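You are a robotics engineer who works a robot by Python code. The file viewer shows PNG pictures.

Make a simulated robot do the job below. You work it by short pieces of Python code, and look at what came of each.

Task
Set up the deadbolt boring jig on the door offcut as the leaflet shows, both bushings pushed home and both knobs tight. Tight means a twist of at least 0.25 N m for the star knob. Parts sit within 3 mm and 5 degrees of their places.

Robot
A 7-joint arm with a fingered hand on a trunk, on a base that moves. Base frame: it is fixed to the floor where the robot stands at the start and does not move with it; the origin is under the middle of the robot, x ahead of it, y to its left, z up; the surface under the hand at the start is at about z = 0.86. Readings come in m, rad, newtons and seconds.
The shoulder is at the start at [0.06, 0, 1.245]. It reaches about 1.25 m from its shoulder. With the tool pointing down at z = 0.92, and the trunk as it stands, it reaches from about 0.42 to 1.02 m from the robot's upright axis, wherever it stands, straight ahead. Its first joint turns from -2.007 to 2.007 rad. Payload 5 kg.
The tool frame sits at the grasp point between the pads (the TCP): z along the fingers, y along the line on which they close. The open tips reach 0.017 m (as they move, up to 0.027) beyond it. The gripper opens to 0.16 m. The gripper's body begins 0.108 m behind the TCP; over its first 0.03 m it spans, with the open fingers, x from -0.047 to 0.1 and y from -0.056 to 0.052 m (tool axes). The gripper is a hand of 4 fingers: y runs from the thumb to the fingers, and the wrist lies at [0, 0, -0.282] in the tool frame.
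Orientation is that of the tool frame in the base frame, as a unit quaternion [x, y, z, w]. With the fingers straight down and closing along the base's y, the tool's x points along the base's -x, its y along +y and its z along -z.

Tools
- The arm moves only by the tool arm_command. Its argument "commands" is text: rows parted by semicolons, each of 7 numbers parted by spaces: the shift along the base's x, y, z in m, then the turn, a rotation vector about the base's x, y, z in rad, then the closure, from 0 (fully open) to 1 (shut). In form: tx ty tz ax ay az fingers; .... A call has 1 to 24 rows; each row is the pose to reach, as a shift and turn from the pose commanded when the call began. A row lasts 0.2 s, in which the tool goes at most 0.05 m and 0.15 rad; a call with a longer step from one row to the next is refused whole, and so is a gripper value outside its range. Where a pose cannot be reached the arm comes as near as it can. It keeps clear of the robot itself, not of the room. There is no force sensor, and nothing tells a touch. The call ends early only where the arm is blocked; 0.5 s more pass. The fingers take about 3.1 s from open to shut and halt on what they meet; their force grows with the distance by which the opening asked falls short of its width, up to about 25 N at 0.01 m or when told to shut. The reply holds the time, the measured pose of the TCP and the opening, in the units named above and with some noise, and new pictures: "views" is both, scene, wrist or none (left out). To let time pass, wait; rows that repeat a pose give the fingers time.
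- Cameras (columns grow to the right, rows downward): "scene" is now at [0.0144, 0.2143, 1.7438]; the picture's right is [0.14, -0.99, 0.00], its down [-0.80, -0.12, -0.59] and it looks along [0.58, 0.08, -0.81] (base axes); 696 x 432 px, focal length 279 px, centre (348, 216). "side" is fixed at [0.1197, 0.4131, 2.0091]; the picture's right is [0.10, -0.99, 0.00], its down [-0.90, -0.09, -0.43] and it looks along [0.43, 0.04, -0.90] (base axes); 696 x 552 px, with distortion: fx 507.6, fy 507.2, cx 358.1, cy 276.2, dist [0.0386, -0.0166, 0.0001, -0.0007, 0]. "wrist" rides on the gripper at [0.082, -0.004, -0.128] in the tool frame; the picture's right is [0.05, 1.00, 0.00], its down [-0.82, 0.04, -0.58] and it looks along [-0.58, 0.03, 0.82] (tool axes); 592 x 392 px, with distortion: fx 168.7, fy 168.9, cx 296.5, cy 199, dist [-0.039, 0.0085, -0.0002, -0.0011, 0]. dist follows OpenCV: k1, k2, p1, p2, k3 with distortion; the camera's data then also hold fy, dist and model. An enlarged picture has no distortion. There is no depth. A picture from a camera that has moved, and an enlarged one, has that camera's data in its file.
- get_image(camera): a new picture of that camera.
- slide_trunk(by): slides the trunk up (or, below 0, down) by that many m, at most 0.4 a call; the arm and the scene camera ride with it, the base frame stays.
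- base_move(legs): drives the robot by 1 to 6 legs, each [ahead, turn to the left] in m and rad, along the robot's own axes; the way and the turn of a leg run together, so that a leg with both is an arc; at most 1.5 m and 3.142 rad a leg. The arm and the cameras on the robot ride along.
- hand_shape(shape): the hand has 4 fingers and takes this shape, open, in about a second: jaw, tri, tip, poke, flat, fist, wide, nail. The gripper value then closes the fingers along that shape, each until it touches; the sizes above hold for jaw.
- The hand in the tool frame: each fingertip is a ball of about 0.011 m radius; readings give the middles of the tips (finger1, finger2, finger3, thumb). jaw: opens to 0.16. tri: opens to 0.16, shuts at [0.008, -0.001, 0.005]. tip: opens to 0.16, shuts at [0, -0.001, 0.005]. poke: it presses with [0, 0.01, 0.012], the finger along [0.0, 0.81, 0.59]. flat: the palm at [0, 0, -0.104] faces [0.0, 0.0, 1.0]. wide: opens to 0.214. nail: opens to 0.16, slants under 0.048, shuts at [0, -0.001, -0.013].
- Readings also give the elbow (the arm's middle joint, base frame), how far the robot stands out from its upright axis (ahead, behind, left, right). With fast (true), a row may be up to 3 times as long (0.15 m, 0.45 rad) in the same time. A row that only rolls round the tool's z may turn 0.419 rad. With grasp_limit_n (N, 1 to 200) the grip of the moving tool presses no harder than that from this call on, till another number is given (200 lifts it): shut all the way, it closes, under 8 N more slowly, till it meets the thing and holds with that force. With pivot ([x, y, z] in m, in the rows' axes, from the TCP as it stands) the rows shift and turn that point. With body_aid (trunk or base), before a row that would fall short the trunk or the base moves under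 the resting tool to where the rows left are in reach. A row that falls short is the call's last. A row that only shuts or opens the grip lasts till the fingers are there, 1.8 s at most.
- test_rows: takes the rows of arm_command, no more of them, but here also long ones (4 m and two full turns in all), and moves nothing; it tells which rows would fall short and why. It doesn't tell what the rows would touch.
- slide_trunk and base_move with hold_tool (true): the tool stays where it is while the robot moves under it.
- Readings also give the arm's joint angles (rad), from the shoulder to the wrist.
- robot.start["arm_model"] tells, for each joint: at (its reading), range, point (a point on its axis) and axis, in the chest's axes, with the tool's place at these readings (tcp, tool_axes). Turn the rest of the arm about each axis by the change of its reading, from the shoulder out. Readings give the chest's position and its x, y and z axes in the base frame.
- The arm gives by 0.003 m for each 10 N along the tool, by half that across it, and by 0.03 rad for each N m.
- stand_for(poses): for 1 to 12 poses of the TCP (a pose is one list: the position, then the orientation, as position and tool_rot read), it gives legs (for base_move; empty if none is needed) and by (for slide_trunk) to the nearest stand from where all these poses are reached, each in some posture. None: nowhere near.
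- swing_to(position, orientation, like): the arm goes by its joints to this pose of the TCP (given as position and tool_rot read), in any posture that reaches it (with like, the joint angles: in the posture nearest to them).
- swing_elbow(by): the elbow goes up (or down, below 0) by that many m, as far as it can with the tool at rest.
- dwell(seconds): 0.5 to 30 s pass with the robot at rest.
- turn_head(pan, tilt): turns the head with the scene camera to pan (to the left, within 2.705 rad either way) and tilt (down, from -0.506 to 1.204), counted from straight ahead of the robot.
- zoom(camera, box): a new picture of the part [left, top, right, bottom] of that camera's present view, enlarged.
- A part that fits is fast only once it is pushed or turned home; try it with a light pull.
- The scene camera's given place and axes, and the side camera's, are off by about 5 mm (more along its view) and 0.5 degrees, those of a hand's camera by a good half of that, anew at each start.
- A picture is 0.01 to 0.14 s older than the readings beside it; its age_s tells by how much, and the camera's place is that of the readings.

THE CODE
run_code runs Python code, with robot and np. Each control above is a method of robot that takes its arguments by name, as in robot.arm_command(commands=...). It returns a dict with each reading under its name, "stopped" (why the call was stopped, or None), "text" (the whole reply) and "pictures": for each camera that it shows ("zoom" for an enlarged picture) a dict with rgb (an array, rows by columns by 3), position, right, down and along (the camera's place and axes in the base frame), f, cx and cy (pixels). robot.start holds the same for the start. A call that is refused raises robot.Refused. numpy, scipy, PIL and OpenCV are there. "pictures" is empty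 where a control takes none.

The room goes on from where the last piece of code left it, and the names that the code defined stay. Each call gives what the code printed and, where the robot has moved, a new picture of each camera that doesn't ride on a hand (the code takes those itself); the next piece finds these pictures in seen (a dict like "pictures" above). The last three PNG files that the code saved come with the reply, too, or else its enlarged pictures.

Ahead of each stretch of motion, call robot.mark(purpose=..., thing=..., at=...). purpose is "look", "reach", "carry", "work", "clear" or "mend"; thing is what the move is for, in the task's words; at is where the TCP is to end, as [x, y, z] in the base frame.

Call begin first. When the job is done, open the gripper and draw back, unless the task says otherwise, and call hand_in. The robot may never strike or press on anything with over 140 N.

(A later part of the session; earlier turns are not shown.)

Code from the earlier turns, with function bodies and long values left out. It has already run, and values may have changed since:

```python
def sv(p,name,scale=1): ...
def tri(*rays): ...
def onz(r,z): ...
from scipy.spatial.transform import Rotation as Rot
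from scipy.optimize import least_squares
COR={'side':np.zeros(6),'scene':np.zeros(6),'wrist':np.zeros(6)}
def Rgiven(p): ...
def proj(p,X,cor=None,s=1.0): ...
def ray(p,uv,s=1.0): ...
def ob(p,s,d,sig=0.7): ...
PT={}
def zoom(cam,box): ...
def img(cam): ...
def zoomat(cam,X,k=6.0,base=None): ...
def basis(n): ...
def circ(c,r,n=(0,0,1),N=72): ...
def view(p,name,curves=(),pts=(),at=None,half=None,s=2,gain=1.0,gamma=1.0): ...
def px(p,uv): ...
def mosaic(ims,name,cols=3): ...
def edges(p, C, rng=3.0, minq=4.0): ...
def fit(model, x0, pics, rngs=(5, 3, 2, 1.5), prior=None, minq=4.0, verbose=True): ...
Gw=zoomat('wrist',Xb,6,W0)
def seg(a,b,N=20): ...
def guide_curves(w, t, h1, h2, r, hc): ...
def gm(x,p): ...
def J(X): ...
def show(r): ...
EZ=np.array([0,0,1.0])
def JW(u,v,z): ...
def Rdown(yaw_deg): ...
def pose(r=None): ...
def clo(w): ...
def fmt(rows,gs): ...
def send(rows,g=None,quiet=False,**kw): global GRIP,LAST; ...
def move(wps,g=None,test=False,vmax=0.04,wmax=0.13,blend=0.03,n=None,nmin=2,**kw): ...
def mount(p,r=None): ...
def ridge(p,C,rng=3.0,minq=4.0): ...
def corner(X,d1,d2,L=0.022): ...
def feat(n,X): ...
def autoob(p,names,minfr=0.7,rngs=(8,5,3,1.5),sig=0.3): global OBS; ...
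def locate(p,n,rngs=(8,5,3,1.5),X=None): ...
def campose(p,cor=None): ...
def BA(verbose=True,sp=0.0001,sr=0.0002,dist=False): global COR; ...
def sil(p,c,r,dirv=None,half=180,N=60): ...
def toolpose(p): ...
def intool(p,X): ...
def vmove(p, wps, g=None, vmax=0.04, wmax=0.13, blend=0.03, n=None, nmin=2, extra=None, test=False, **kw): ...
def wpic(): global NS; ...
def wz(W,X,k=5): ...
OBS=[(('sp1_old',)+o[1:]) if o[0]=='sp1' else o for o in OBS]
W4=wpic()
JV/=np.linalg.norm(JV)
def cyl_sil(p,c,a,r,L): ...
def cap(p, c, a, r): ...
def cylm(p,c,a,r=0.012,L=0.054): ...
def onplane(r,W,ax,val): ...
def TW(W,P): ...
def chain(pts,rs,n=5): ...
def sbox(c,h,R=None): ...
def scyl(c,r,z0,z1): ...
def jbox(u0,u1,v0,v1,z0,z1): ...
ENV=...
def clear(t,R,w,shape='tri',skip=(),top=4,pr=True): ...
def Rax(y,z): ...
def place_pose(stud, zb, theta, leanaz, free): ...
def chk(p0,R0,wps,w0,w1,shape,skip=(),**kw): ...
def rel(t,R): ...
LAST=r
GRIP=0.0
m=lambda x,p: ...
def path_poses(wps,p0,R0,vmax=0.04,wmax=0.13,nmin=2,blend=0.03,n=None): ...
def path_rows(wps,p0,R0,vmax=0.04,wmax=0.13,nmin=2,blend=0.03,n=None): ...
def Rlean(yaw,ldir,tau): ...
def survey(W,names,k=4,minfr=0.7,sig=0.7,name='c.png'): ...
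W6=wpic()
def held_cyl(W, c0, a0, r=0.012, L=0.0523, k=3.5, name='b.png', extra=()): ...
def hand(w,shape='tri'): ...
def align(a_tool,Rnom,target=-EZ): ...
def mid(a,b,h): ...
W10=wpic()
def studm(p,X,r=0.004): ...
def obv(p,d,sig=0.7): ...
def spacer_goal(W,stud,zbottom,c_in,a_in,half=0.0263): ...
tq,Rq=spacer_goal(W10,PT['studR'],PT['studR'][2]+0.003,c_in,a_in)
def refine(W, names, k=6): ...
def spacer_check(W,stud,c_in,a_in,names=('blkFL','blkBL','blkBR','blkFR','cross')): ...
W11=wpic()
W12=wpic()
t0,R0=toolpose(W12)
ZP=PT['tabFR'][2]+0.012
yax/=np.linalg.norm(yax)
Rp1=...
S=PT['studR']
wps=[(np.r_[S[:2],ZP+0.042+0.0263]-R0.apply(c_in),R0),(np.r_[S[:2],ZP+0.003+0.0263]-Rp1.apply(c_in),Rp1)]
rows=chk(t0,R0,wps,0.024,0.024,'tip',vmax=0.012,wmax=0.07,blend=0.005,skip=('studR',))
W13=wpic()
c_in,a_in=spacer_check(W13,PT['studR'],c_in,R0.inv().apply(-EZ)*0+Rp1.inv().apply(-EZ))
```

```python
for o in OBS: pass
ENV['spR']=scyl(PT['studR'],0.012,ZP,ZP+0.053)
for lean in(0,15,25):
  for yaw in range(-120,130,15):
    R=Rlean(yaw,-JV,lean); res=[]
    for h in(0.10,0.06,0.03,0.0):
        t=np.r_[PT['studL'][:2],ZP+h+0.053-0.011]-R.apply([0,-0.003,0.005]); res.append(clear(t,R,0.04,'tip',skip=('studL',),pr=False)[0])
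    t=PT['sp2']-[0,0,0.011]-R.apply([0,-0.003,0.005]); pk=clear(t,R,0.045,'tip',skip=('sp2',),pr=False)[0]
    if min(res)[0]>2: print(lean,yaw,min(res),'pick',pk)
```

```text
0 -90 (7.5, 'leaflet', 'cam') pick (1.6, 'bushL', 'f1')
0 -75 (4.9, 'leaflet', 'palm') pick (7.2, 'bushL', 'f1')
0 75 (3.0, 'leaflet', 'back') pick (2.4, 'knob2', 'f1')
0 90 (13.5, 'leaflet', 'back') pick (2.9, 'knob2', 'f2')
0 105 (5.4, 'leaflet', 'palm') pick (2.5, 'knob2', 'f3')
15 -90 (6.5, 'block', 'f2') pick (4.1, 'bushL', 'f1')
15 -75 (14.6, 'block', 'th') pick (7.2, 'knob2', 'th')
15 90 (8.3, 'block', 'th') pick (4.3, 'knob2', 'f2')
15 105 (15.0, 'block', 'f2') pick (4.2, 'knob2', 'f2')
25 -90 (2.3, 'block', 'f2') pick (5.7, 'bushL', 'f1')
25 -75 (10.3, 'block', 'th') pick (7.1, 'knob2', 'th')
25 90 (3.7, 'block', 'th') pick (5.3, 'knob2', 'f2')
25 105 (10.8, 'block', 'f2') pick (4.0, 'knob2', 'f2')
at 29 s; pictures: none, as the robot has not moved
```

```python
RL=Rlean(-78,-JV,14)
best=[]
for d in range(-30,61,10):
    R=Rot.from_euler('z',d,degrees=True)*RL; t=PT['sp2']-[0,0,0.010]-R.apply([0,-0.002,0.005]); best.append((clear(t,R,0.045,'tip',skip=('sp2',),pr=False)[0],d))
print(best)
d=max(best,key=lambda b:min(b[0][0],12)-0.05*abs(b[1]))[1]; print(d)
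Rp=Rot.from_euler('z',d,degrees=True)*RL; tp=PT['sp2']-[0,0,0.010]-Rp.apply([0,-0.002,0.005]); pre=tp+[0,0,0.038]
t0,R0=toolpose(W13); dR=(Rp*R0.inv()).as_rotvec(); bk=-R0.apply([0,0,1])
wps=[(t0+bk*0.035+[0,0,0.02],R0),(t0*0.6+pre*0.4+[0,0,0.07],Rot.from_rotvec(dR*0.5)*R0),(pre+[0,0.01,0.025],Rp),(pre,Rp)]
rows=chk(t0,R0,wps,0.048,0.048,'tip',vmax=0.04,wmax=0.11,blend=0.025)
robot.mark(purpose='clear',thing='spacer',at=(t0+bk*0.035+[0,0,0.02]).tolist())
r=send([np.zeros(6)],clo(0.048),quiet=True)
robot.mark(purpose='reach',thing='second spacer',at=tp.tolist())
r=send(rows)
W14=wpic(); sv(W14,'a.png',2); print(toolpose(W14)[0]-pre)
z=wz(W14,PT['sp2'],4); q=locate(z,'sp2',(14,8,5,3)); print(q[1:],PT['sp2'],intool(z,q[2])); view(z,'b.png',feat('sp2',q[2]),s=1.5,gamma=0.7)
```

```text
[((8.2, 'knob2', 'th'), -30), ((6.3, 'knob2', 'th'), -20), ((5.8, 'knob2', 'th'), -10), ((6.8, 'knob2', 'th'), 0), ((3.1, 'bushL', 'f3'), 10), ((-3.5, 'bushL', 'f3'), 20), ((-2.4, 'bushL', 'f3'), 30), ((6.7, 'bushL', 'f3'), 40), ((20.8, 'bushL', 'f3'), 50), ((12.6, 'bridgeB', 'f3'), 60)]
50
15 rows; least clearance [(7.5, 'wall', 'f3', 1), (9.3, 'wall', 'f3', 2), (9.9, 'spR', 'th', 0)]
{'t': 34.0, 'stopped': None, 'position': [0.6997, 0.0046, 0.9484], 'tool_rot': [0.24, 0.963, 0.029, -0.119], 'opening': 0.0463, 'joint angles': [0.237, 0.82, 0.274, 1.691, -0.119, 0.876, -1.021]}
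tips [[0.0307, 0.1242, -0.0147], [0.0, 0.0342, 0.0071], [-0.0304, 0.1253, -0.0149], [0.0003, -0.0358, 0.0044]] chest [-0.001, 0.0, 1.2451]
[0.0003 0.0046 0.001 ]
(np.float64(0.8636363636363636), array([ 0.7008, -0.0008,  0.9127]), array([-0.0148,  0.0017])) [ 0.7002 -0.0014  0.9127] [-0.0092 -0.0053  0.0326]
at 34 s; pictures: scene, side, a.png, b.png
```

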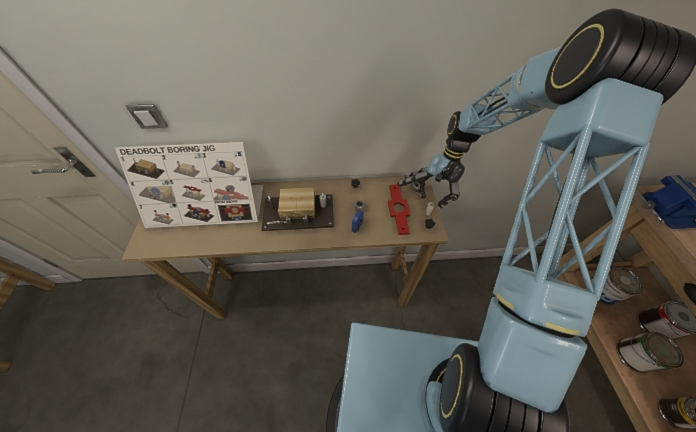

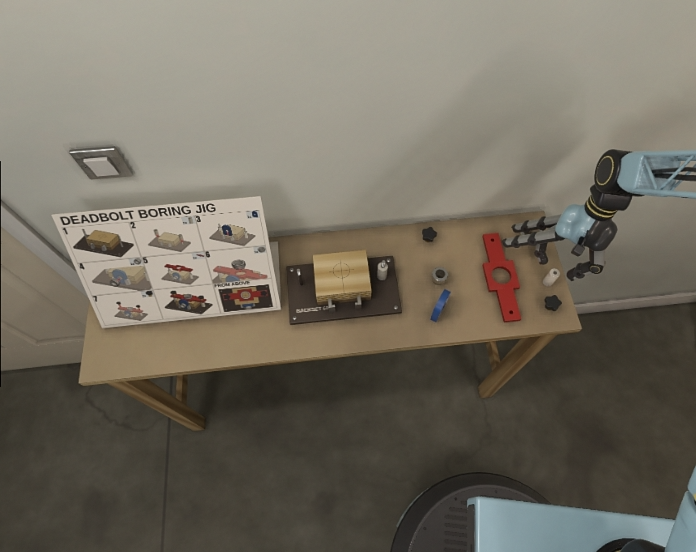

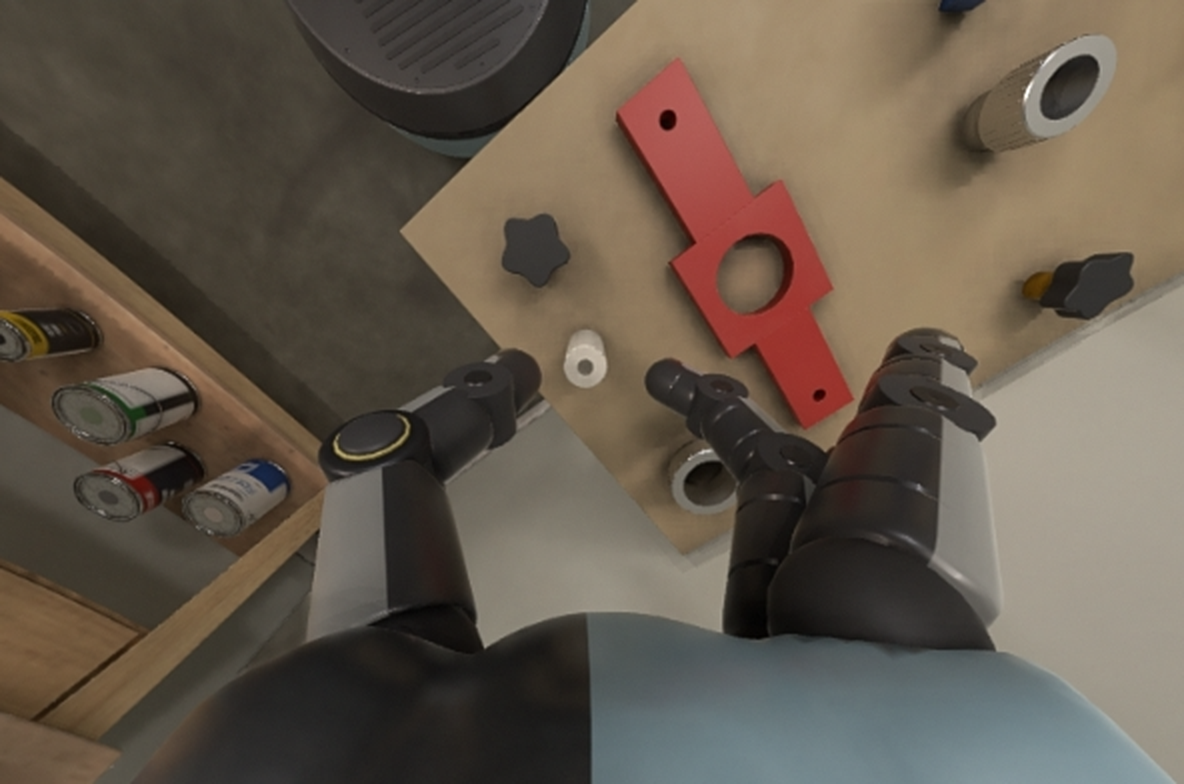

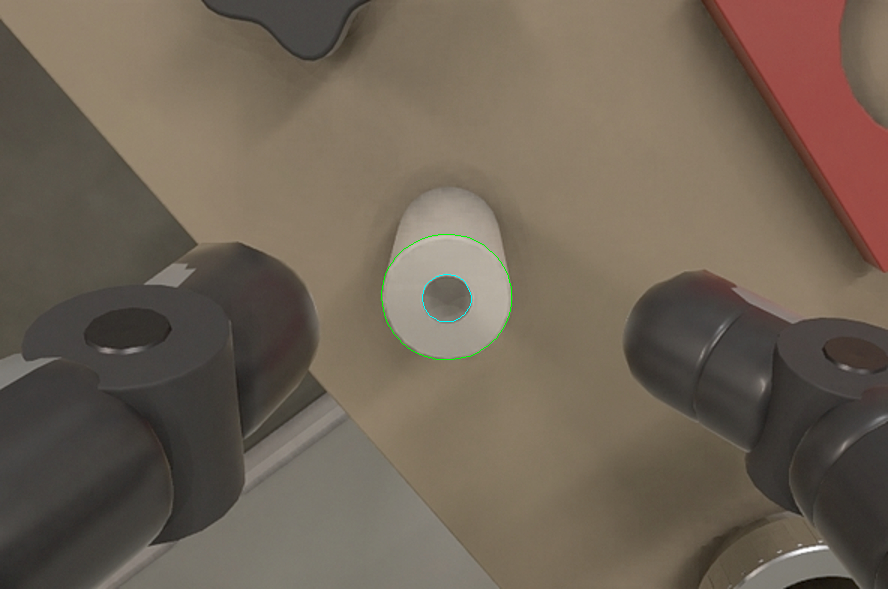

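```python
survey(W14,['hole1','hole2','holeC','bushS','sp2','tabFR'],k=5,sig=0.5,name=None)
BA(False,0.001,0.002,True)
CMD=[np.zeros(3),Rot.identity()]; TRK=[]
_send0=send
def send(rows,g=None,quiet=False,**kw):
    r=_send0(rows,g,quiet,**kw); CMD[0]=CMD[0]+np.array(rows[-1][:3]); CMD[1]=Rot.from_rotvec(np.array(rows[-1][3:],float))*CMD[1]; return r
_wpic0=wpic
def wpic():
    p=_wpic0(); TRK.append((p,CMD[0].copy(),CMD[1],np.array(LAST['position']))); return p
TRK.append((W14,CMD[0].copy(),CMD[1],np.array(LAST['position'])))
def trk(n=8):
    for p,c,R,rd in TRK[-n:]: t,Rt=toolpose(p); print(p['stop'],'true-cmd',np.round((t-c-toolpose(TRK[0][0])[0])*1000,1),'read-true',np.round((rd-t)*1000,1),'rot',np.round((Rt*(R*toolpose(TRK[0][0])[1]).inv()).as_rotvec()*1000,1))
tp=PT['sp2']-[0,0,0.011]-Rp.apply([0,-0.002,0.005])
r=vmove(W14,[(tp+[0,0,0.02],Rp),(tp,Rp)],g=clo(0.040),vmax=0.012,blend=0.005)
W15=wpic(); z=wz(W15,PT['sp2'],4); q=locate(z,'sp2',(14,8,5,3)); print(q[1:],PT['sp2'],intool(z,q[2]-[0,0,0.011])); view(z,'b.png',feat('sp2',q[2]),s=1.5,gamma=0.7); trk()
```

```text
wrist hole1 fr 1.00 d mm [0.51 0.51] 
  wrist hole2 fr 1.00 d mm [0.74 0.45] 
  wrist holeC fr 0.89 d mm [0.57 0.5 ] 
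  wrist bushS fr 1.00 d mm [0.39 0.36] 
  wrist sp2 fr 0.91 d mm [0.66 0.62] 
  wrist tabFR fr 1.00 d mm [1.12 0.63] 
cost 27.8 studs 0.1999449840299957 holes 0.199992153083097 tab z 0.8597441728269015 sp1 [0.6736 0.198  0.9134]
   wrist [-1.1  -0.81  0.06  4.46  3.58  0.11] [0.5 0.5 0.7 1.  1.1 1.5]
   0 [-0.91 -0.11  0.51  0.01  0.67  2.45] [0.6 0.5 0.5 1.1 1.3 0.9]
   1 [ 0.48 -0.95 -0.33 -0.93 -0.52 -0.36] [0.6 0.6 0.5 1.1 1.4 0.9]
   4 [-0.08  0.14  0.21  0.49  0.25  0.08] [0.8 0.7 0.5 1.5 1.5 1.1]
   5 [ 0.47  0.19  0.37 -0.4  -0.38  0.65] [0.6 0.8 0.7 1.8 2.  1.5]
   9 [-0.01 -0.56  0.44  0.83  0.47 -0.85] [0.6 0.6 0.6 1.6 1.6 1.3]
   10 [-0.3  -0.11 -1.26 -0.96  0.3   0.01] [0.6 0.6 0.7 1.7 1.6 1.5]
   11 [ 0.25  0.91 -0.83  0.1  -0.15 -0.35] [0.6 0.6 0.7 1.7 1.5 1.5]
   12 [ 0.63  1.18 -0.05  0.94  0.18 -0.33] [0.5 0.5 0.5 1.3 1.3 1.1]
   13 [-0.59 -0.51  0.63 -0.31  0.33 -0.63] [0.6 0.5 0.5 1.3 1.4 1. ]
{'t': 35.6, 'stopped': None, 'position': [0.7, -0.0031, 0.9078], 'tool_rot': [0.241, 0.963, 0.029, -0.119], 'opening': 0.0399, 'joint angles': [0.237, 0.878, 0.262, 1.686, -0.133, 0.822, -1.025]}
tips [[0.0288, 0.1239, -0.0155], [-0.0005, 0.0302, 0.0058], [-0.0305, 0.1233, -0.0134], [0.0, -0.0325, 0.0038]] chest [-0.0013, -0.0003, 1.2451]
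(np.float64(0.9181818181818182), array([ 0.7006, -0.0036,  0.913 ]), array([-0.0107,  0.0042])) [ 0.7003 -0.0015  0.913 ] [-0.0002  0.0015  0.0055]
13 true-cmd [0. 0. 0.] read-true [-2.2  0.9  1.4] rot [0. 0. 0.]
14 true-cmd [-1.4 -5.1  0.5] read-true [-1.   2.3  0.5] rot [-1.7  1.6  1. ]
at 36 s; pictures: scene, side, b.png
```

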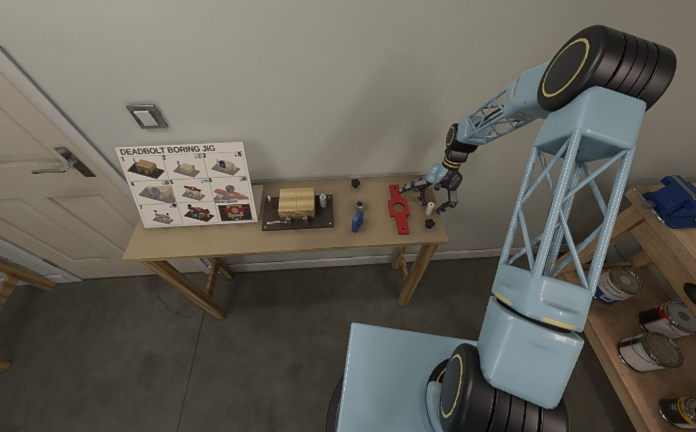

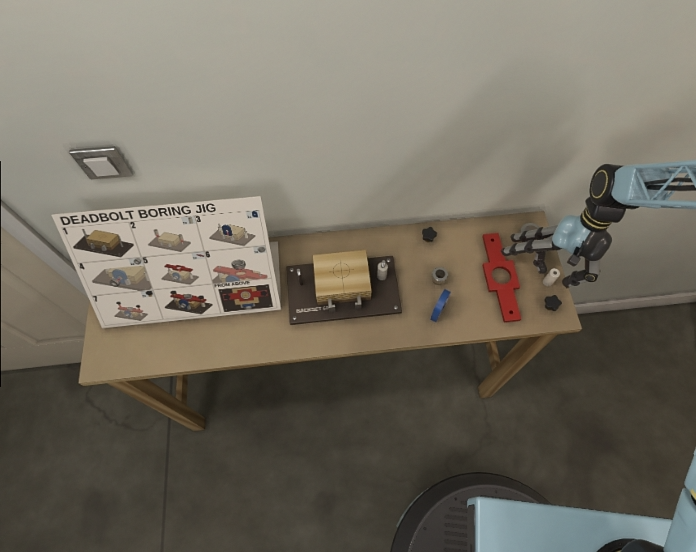

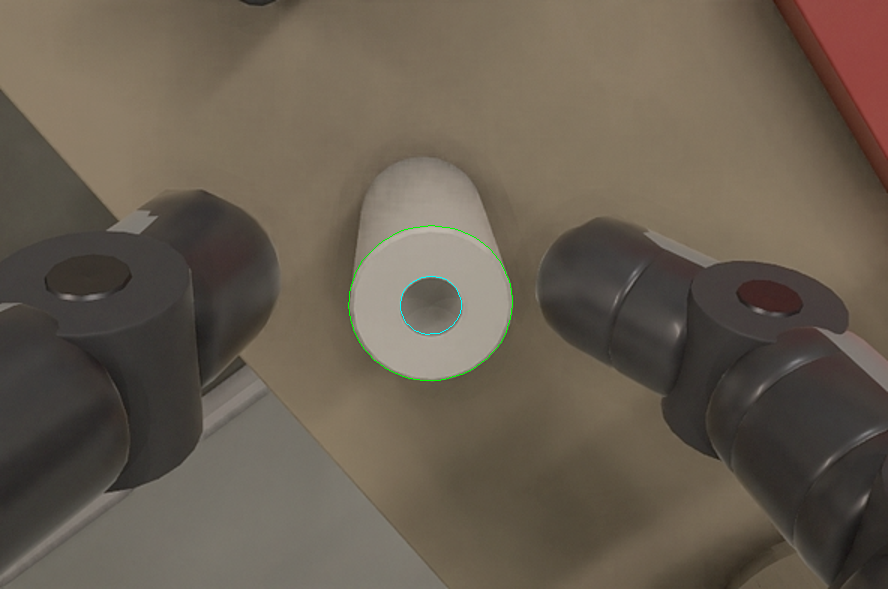

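```python
d=Rp.apply([0,0.003,0]); row=np.r_[d,0,0,0]
r=send([row,row,row],[clo(0.040),clo(0.034),clo(0.014)],grasp_limit_n=12)
W16=wpic(); c_in=intool(W15,q[2]-[0,0,0.0267])-[0,0.0045,0]; a_in=Rp.inv().apply(-EZ)
c_in,a_in=held_cyl(W16,c_in,a_in); print(toolpose(W16)[1].apply(a_in)); trk()
```

```text
{'t': 37.8, 'stopped': None, 'position': [0.7026, 0.002, 0.9076], 'tool_rot': [0.24, 0.963, 0.028, -0.118], 'opening': 0.0185, 'joint angles': [0.23, 0.881, 0.262, 1.681, -0.133, 0.824, -1.021]}
tips [[0.0295, 0.1105, -0.0034], [-0.0006, 0.0192, 0.006], [-0.0301, 0.1077, -0.0008], [-0.0006, -0.0206, 0.0043]] chest [-0.0012, -0.0004, 1.2451]
fit [-0.0041 -0.0018  0.0202  0.0055  0.043 ] n 195 med 0.16
in tool [-0.0041 -0.0018  0.0202] [-0.247  -0.0421  0.9681] theta -14.312448334694627
[-0.0155 -0.0412 -0.999 ]
13 true-cmd [0. 0. 0.] read-true [-2.2  0.9  1.4] rot [0. 0. 0.]
14 true-cmd [-1.4 -5.1  0.5] read-true [-1.   2.3  0.5] rot [-1.7  1.6  1. ]
15 true-cmd [-0.8 -2.2 -0.5] read-true [-0.4  1.8  1.3] rot [-0.6  0.2  1.9]
at 38 s; pictures: scene, side, b.png
```

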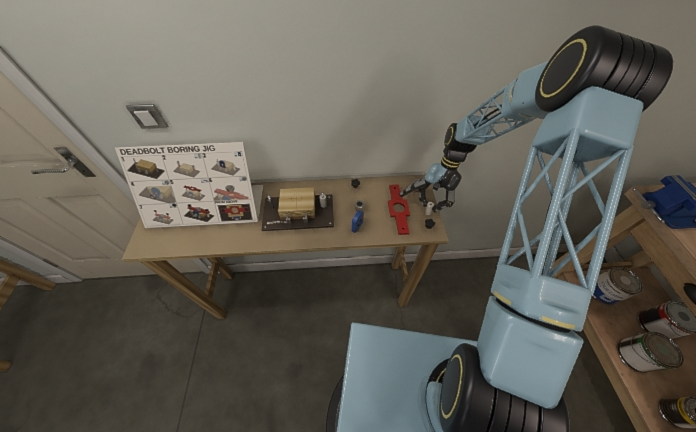

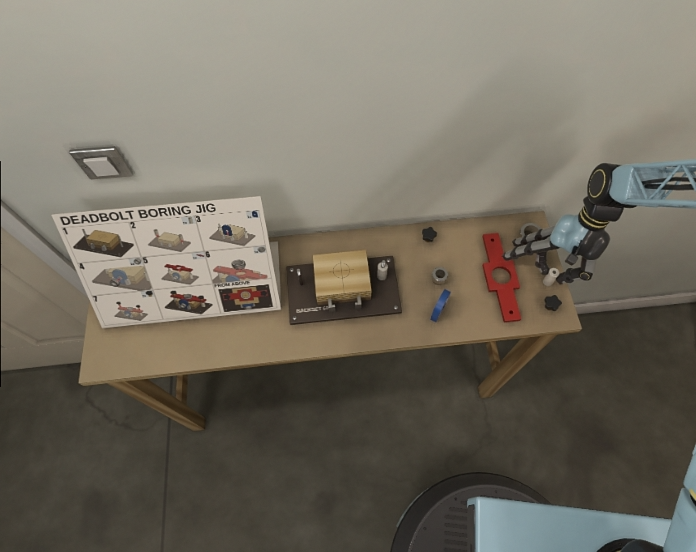

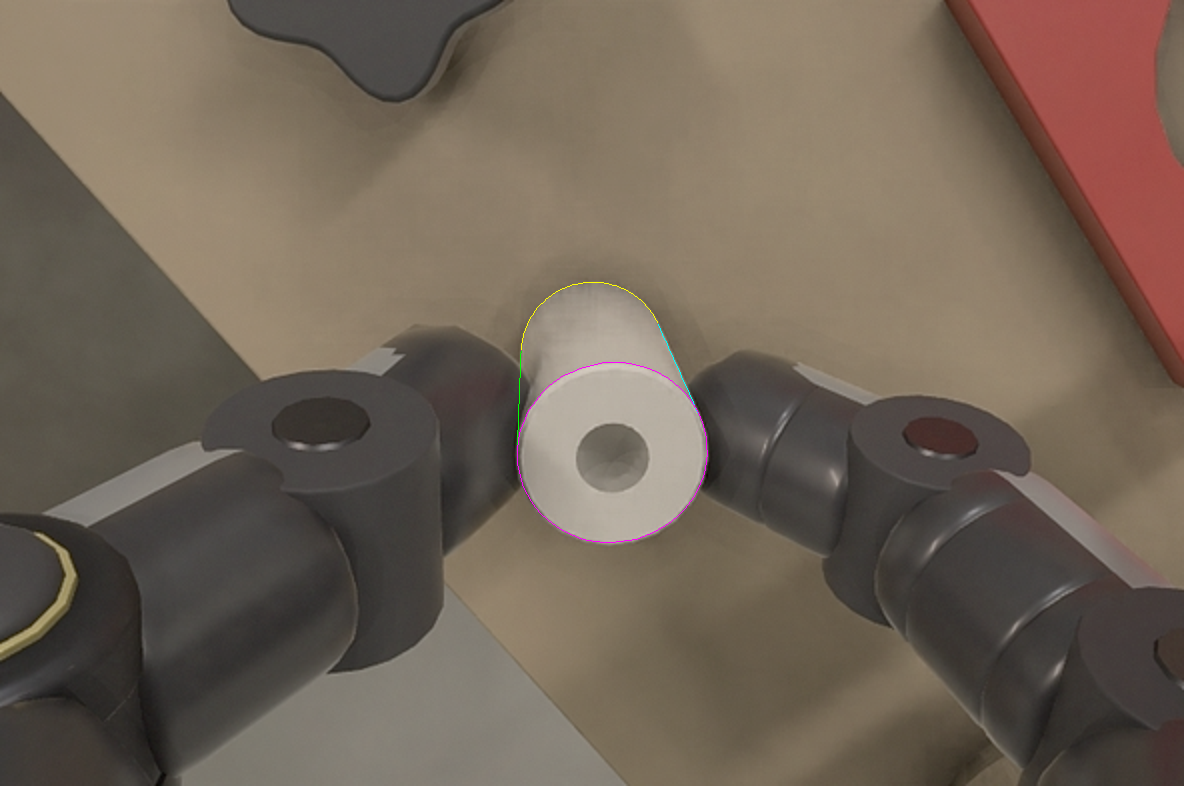

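```python
del ENV['sp2']
robot.mark(purpose='carry',thing='second spacer',at=(PT['studL']+[0,0,-0.03]).tolist())
t0,R0=toolpose(W16); Rq=align(a_in,RL); tq=PT['studL']+[0,0,0.016+0.0263]-Rq.apply(c_in); dR=(Rq*R0.inv()).as_rotvec()
wps=[(t0+[0,0,0.06],R0),(t0*0.75+tq*0.25+[-0.01,0,0.1],Rot.from_rotvec(dR*0.3)*R0),(t0*0.1+tq*0.9+[-0.005,0,0.035],Rq),(tq+[0,0,0.015],Rq),(tq,Rq)]
rows=chk(t0,R0,wps,0.024,0.024,'tip',vmax=0.042,wmax=0.11,blend=0.03,n=23)
print(robot.test_rows(commands=fmt(rows,[GRIP]*len(rows)))['text'])
r=send(rows); print(r['elbow'])
W17=wpic(); sv(W17,'b.png',2); print(toolpose(W17)[0]-tq)
c_in,a_in=spacer_check(W17,PT['studL'],c_in,a_in); trk()
```

```text
23 rows; least clearance [(19.4, 'wall', 'f3', 22), (20.1, 'wall', 'f3', 21), (22.7, 'wall', 'f3', 20)]
every row is in reach
fingertips at the last pose, as now bent (base frame): [[0.729, 0.654, 1.031], [0.645, 0.609, 1.01], [0.738, 0.597, 1.013], [0.606, 0.6, 1.01]]
{'t': 43.0, 'stopped': None, 'position': [0.6263, 0.6024, 1.0166], 'tool_rot': [0.625, 0.771, 0.095, -0.084], 'opening': 0.0184, 'joint angles': [-0.667, 0.833, 0.134, 1.436, 0.141, 0.717, 0.442]}
tips [[0.0304, 0.101, 0.0014], [-0.0006, 0.0192, 0.006], [-0.0303, 0.1034, 0.0023], [-0.0006, -0.0206, 0.0043]] chest [-0.0014, 0.0, 1.2451]
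[0.3677, 0.2504, 1.5492]
[-0.0011 -0.0024  0.    ]
  wrist blkBR fr 1.00 d mm [-1.4   0.87] 
  wrist blkFR fr 1.00 d mm [-0.73  1.6 ] 
  wrist cross fr 1.00 d mm [-0.81  0.6 ] 
stop 16 [ 0.4   0.34  1.26 -1.19  0.2   1.75] cost 2.2
fit [-0.004  -0.0018  0.0199 -0.0025 -0.0001] n 195 med 0.2
in tool [-0.004  -0.0018  0.0199] [-0.2445 -0.042   0.9687] theta -14.167927696395546
bottom - stud [-0.6171 -2.1069 17.6208] axis [ 0.0002  0.0026 -1.    ] top [0.6262 0.6014 1.0215]
fit [0.6259 0.6021 1.0242] n 55 med 0.08
top by 3 cameras - stud [-0.9017 -1.5812 73.1968]
13 true-cmd [0. 0. 0.] read-true [-2.2  0.9  1.4] rot [0. 0. 0.]
14 true-cmd [-1.4 -5.1  0.5] read-true [-1.   2.3  0.5] rot [-1.7  1.6  1. ]
15 true-cmd [-0.8 -2.2 -0.5] read-true [-0.4  1.8  1.3] rot [-0.6  0.2  1.9]
16 true-cmd [-1.4 -4.4  0.9] read-true [-1.   1.7  1.3] rot [-0.3 -0.  -2.5]
at 43 s; pictures: scene, side, b.png, a.png
```

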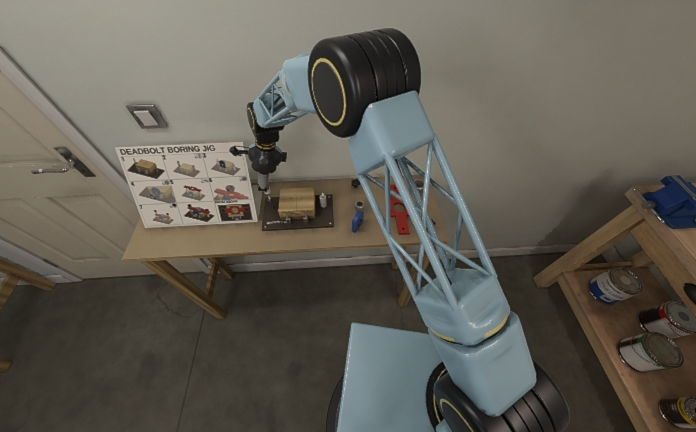

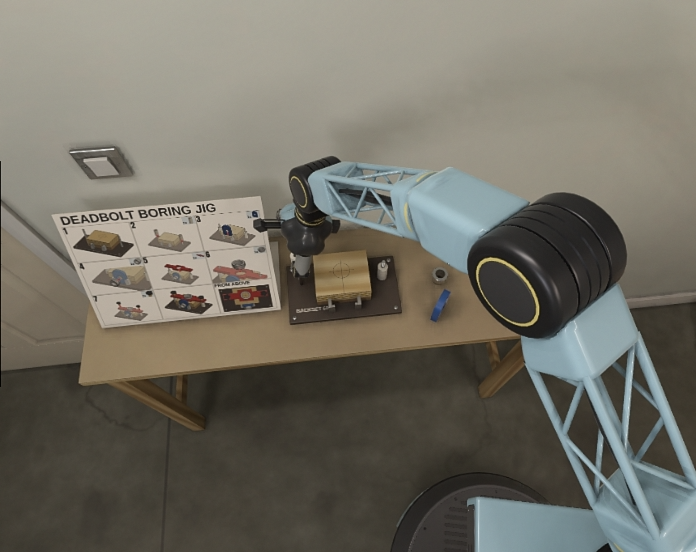

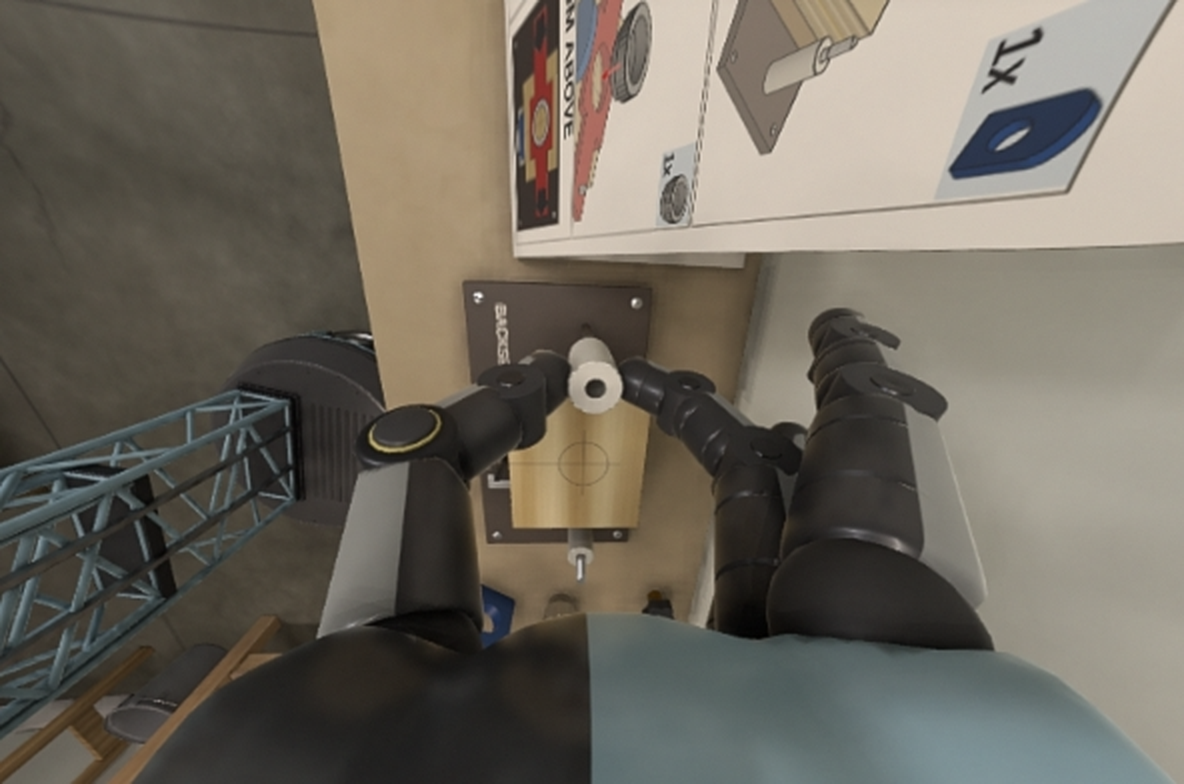

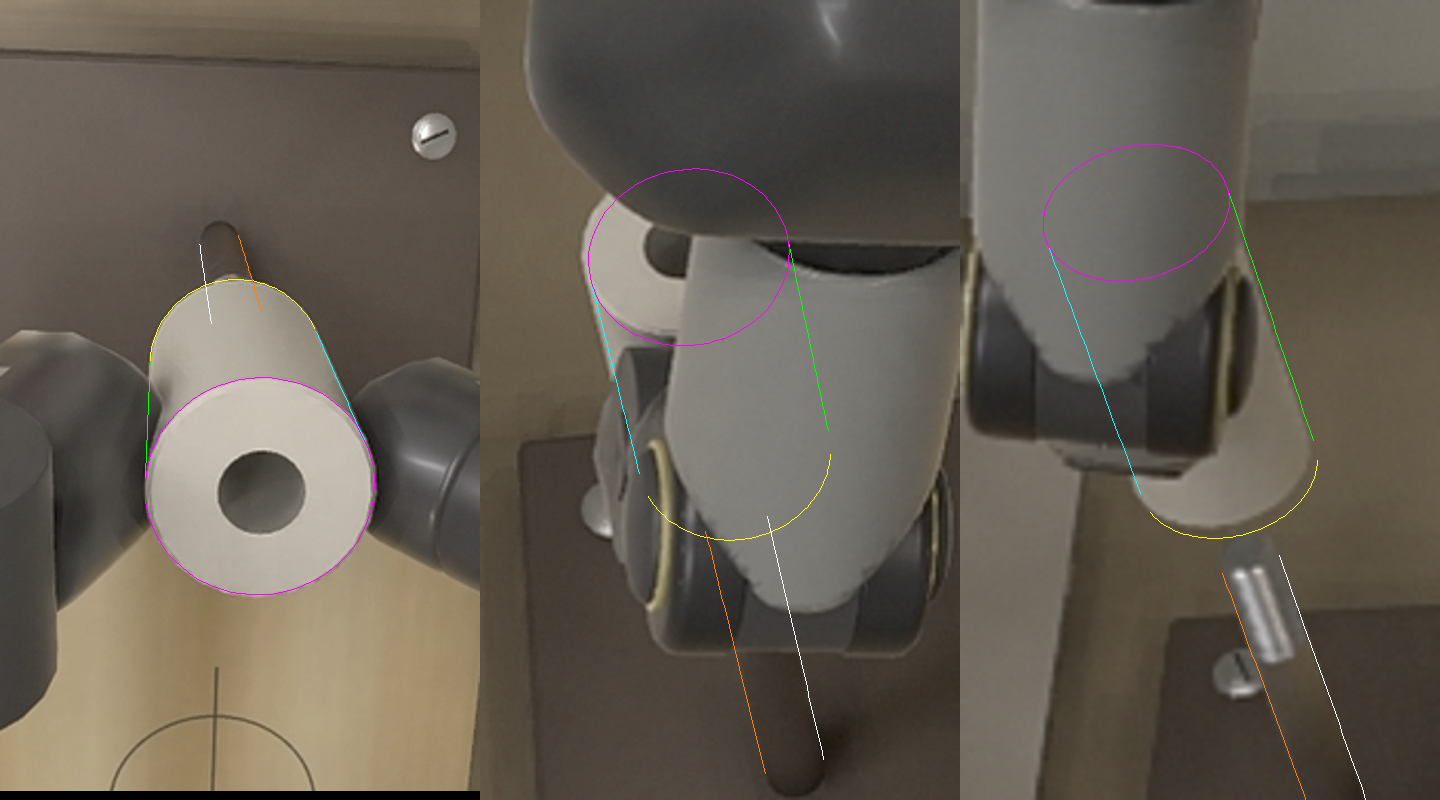

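```python
def rel(d,n=3,rot=(0,0,0),g=None,lead=1.0,**kw):
    # small eased move; lead>1 finishes the sideways part early
    rows=[]
    for i in range(1,n+1):
        s=0.5-0.5*np.cos(np.pi*i/n) if n>2 else i/n; sl=min(1,s*lead) if lead==1 else min(1,lead*i/n)
        rows.append(np.r_[d[0]*sl,d[1]*sl,d[2]*s,np.array(rot)*sl])
    return send(rows,g,**kw)
r=rel([0.0005,0.001,-0.0155],3,lead=2)
W18=wpic(); c_in,a_in=spacer_check(W18,PT['studL'],c_in,a_in); trk(3)
```

```text
{'t': 43.9, 'stopped': None, 'position': [0.6251, 0.6044, 0.9996], 'tool_rot': [0.625, 0.771, 0.095, -0.084], 'opening': 0.0184, 'joint angles': [-0.668, 0.853, 0.136, 1.436, 0.141, 0.695, 0.44]}
tips [[0.0304, 0.101, 0.0014], [-0.0006, 0.0192, 0.006], [-0.0303, 0.1034, 0.0023], [-0.0006, -0.0206, 0.0043]] chest [-0.0013, 0.0, 1.2451]
  wrist blkBL fr 0.34 d mm [ 0.56 -2.65] REJ
  wrist blkBR fr 1.00 d mm [-0.28  0.97] 
  wrist blkFR fr 1.00 d mm [0.06 1.29] 
  wrist cross fr 1.00 d mm [0.01 0.76] 
stop 17 [-0.11 -0.16  0.6  -0.98  0.35  0.52] cost 0.5
fit [-0.0039 -0.0018  0.0197  0.0009  0.    ] n 194 med 0.18
in tool [-0.0039 -0.0018  0.0197] [-0.2454 -0.042   0.9685] theta -14.21902216610137
bottom - stud [-1.5202  0.0079  1.4208] axis [-0.0032  0.0028 -1.    ] top [0.6255 0.6035 1.0053]
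fit [0.6253 0.6038 1.0069] n 52 med 0.16
top by 3 cameras - stud [-1.488   0.1743 55.817 ]
15 true-cmd [-0.8 -2.2 -0.5] read-true [-0.4  1.8  1.3] rot [-0.6  0.2  1.9]
16 true-cmd [-1.4 -4.4  0.9] read-true [-1.   1.7  1.3] rot [-0.3 -0.  -2.5]
17 true-cmd [-2.6 -3.3 -0. ] read-true [-1.5  1.7  0.7] rot [ 0.9  3.6 -2.4]
at 44 s; pictures: scene, side, a.png
```

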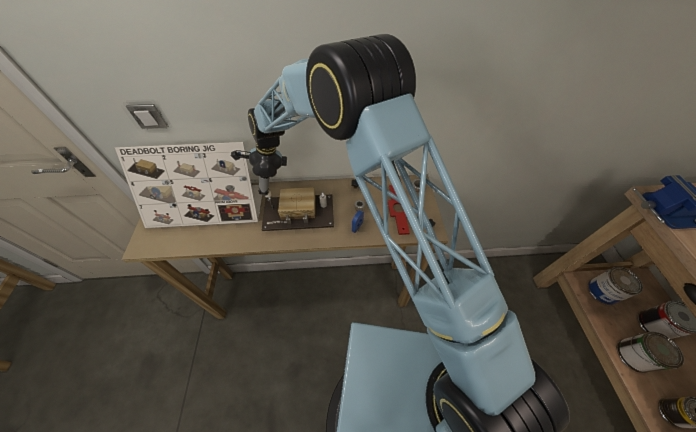

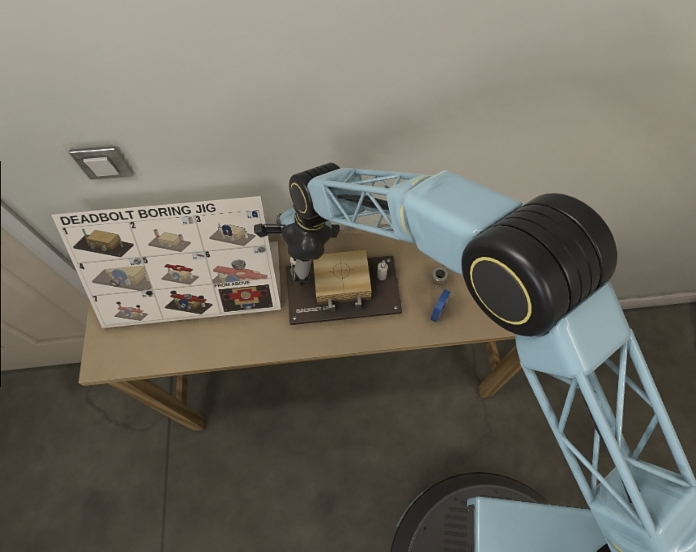

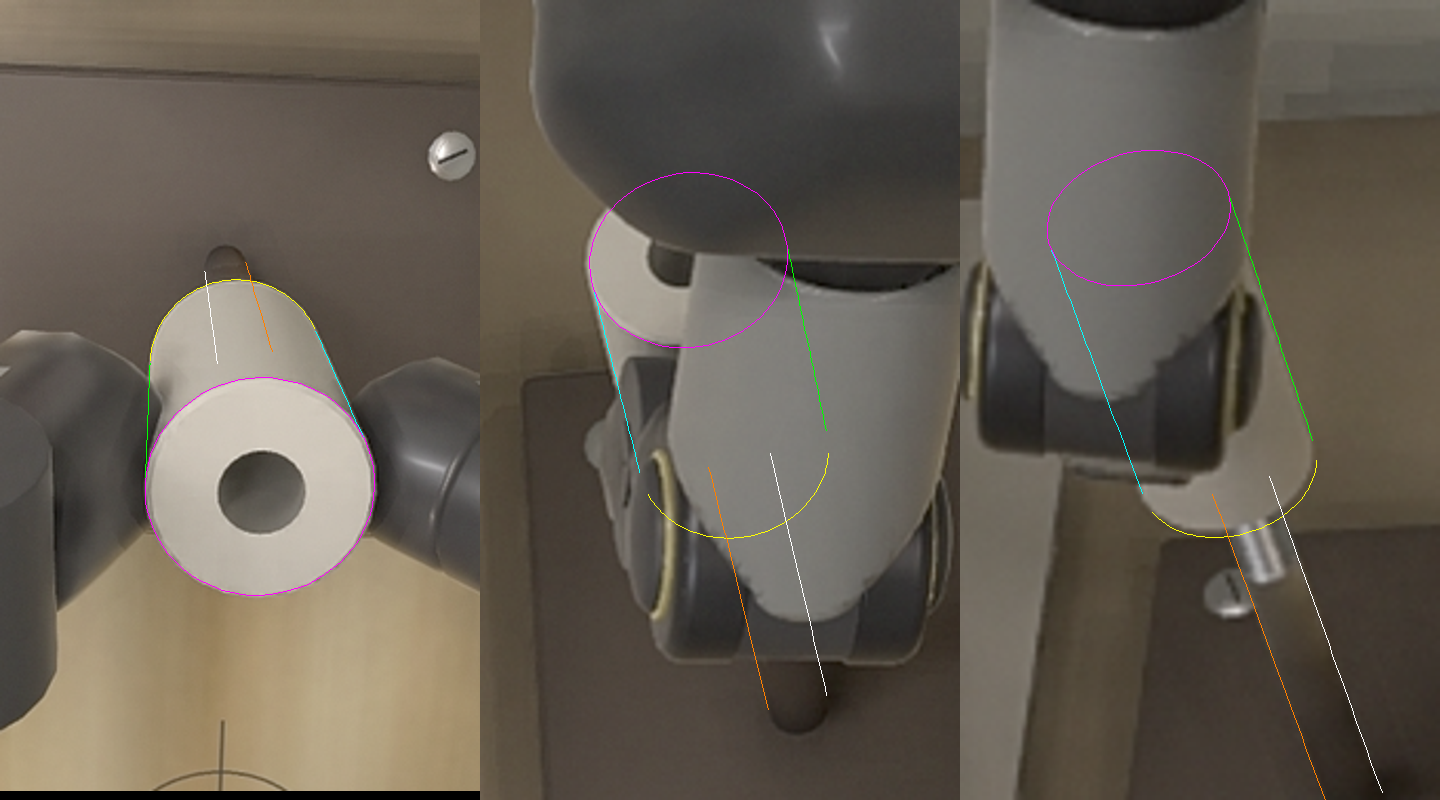

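```python
r=send([[0.001,0,-0.0005,0,0,0],[0.001,0,-0.004,0,0,0],[0.001,0,-0.009,0,0,0],[0.001,0,-0.013,0,0,0]])
W19=wpic(); c_in,a_in=spacer_check(W19,PT['studL'],c_in,a_in); trk(3)
```

```text
{'t': 45.2, 'stopped': None, 'position': [0.6276, 0.605, 0.9864], 'tool_rot': [0.625, 0.771, 0.095, -0.084], 'opening': 0.0184, 'joint angles': [-0.667, 0.874, 0.136, 1.431, 0.141, 0.682, 0.435]}
tips [[0.0304, 0.101, 0.0014], [-0.0006, 0.0192, 0.006], [-0.0303, 0.1034, 0.0023], [-0.0006, -0.0206, 0.0043]] chest [-0.0013, -0.0001, 1.2451]
  wrist blkBL fr 0.42 d mm [-0.21  0.13] REJ
  wrist blkBR fr 0.98 d mm [-0.43  0.92] 
  wrist blkFR fr 1.00 d mm [0.1 1.3] 
  wrist cross fr 1.00 d mm [-0.06  0.62] 
stop 18 [-0.11  0.17  0.85 -1.    0.37  0.46] cost 0.8
fit [-0.004  -0.0019  0.0198  0.0007  0.0026] n 194 med 0.18
in tool [-0.004  -0.0019  0.0198] [-0.2461 -0.0447  0.9682] theta -14.26019177925328
bottom - stud [  0.7621  -0.0163 -12.3184] axis [-0.0043  0.0005 -1.    ] top [0.6278 0.6036 0.9915]
fit [0.6276 0.6041 0.9937] n 52 med 0.07
top by 3 cameras - stud [ 0.7766  0.4545 42.6945]
16 true-cmd [-1.4 -4.4  0.9] read-true [-1.   1.7  1.3] rot [-0.3 -0.  -2.5]
17 true-cmd [-2.6 -3.3 -0. ] read-true [-1.5  1.7  0.7] rot [ 0.9  3.6 -2.4]
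18 true-cmd [-1.3 -3.2 -0.7] read-true [-1.3  2.2  1.2] rot [-0.2  2.3 -1.8]
at 45 s; pictures: scene, side, a.png
```

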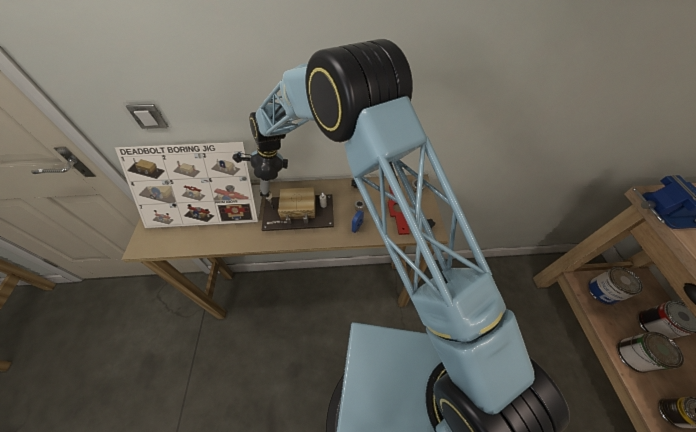

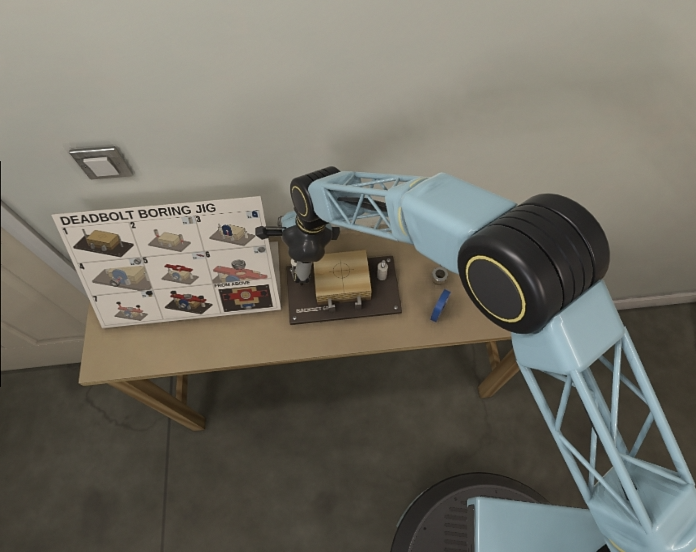

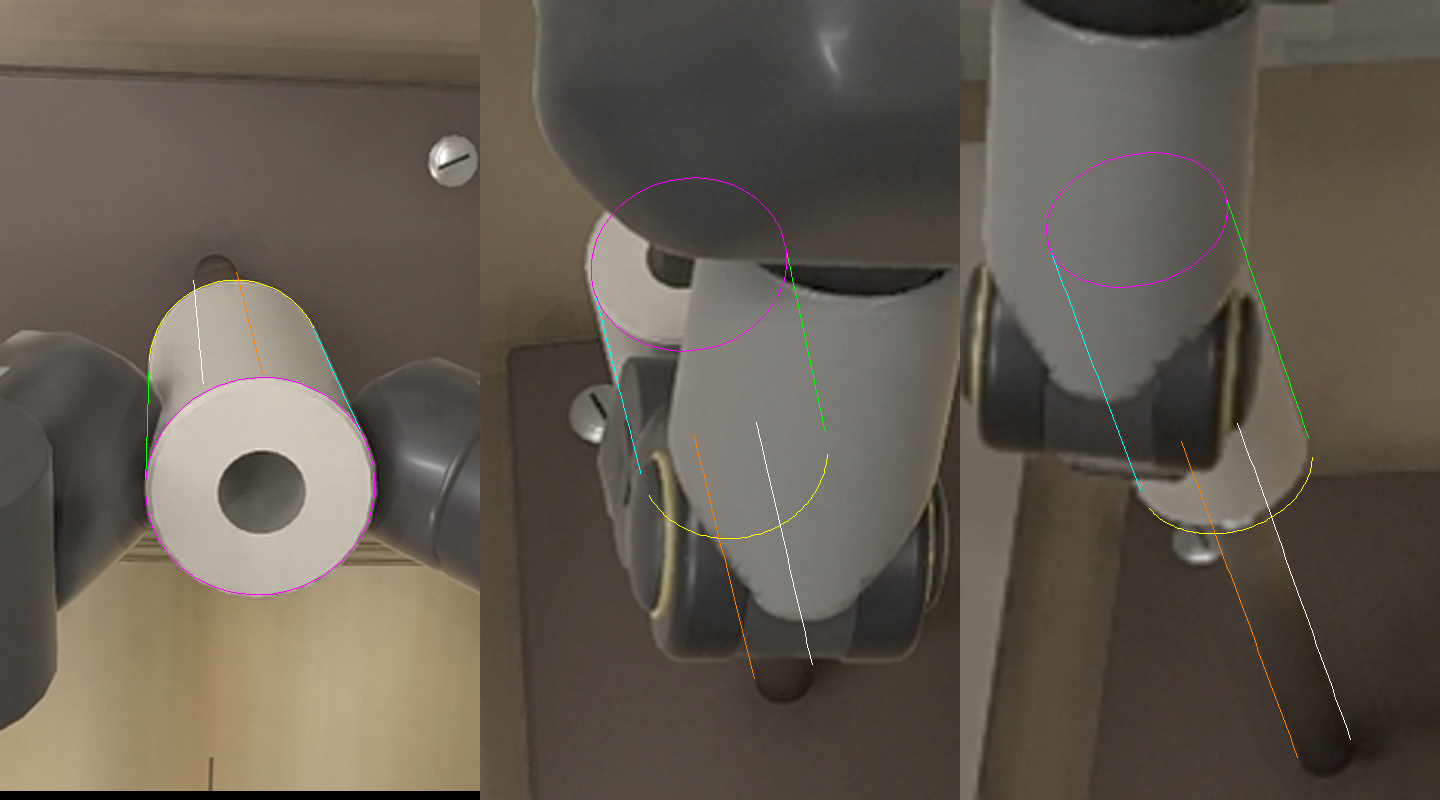

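```python
t0,R0=toolpose(W19); clear(t0+[0,0,-0.066],R0,0.044,'tip',skip=('studL',))
r=rel([-0.0005,0,-0.0655],6)
W20=wpic(); c_in,a_in=spacer_check(W20,PT['studL'],c_in,a_in)
mosaic([view(W6,None,at=(175,48),half=(60,45),s=6,gamma=0.7),view(W4,None,at=(432,87),half=(40,30),s=9,gamma=0.7),view(Gw,None,at=(250,148),half=(80,60),s=4.5,gamma=0.7)],'b.png',3)
```

```text
[(16.3, 'block', 'th'), (18.0, 'block', 'f2'), (18.6, 'wall', 'f3'), (18.8, 'wall', 'f1')]
{'t': 46.8, 'stopped': None, 'position': [0.6276, 0.6053, 0.922], 'tool_rot': [0.625, 0.77, 0.094, -0.084], 'opening': 0.0184, 'joint angles': [-0.665, 0.962, 0.14, 1.421, 0.141, 0.609, 0.421]}
tips [[0.0309, 0.0948, 0.0038], [-0.0002, 0.0188, 0.006], [-0.0303, 0.1034, 0.0023], [-0.0003, -0.0217, 0.0034]] chest [-0.0014, -0.0003, 1.2451]
  wrist blkFL fr 0.26 d mm [-0.78  0.52] REJ
  wrist blkBL fr 1.00 d mm [0.21 0.56] 
  wrist blkFR fr 0.52 d mm [0.31 1.39] REJ
  wrist cross fr 1.00 d mm [0.28 0.76] 
stop 19 [-0.32 -0.35  0.27 -0.39  0.16 -0.17] cost 0.2
fit [-0.004  -0.0024  0.0187  0.0012 -0.0062] n 187 med 0.14
in tool [-0.004  -0.0024  0.0187] [-0.2473 -0.0384  0.9682] theta -14.330981315322575
bottom - stud [  0.6307   0.6881 -75.7763] axis [ 0.0002 -0.0012 -1.    ] top [0.6274 0.6044 0.9281]
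fit [0.6272 0.6051 0.9304] n 42 med 0.14
top by 3 cameras - stud [  0.3468   1.4069 -20.6056]
at 47 s; pictures: scene, side, a.png
```

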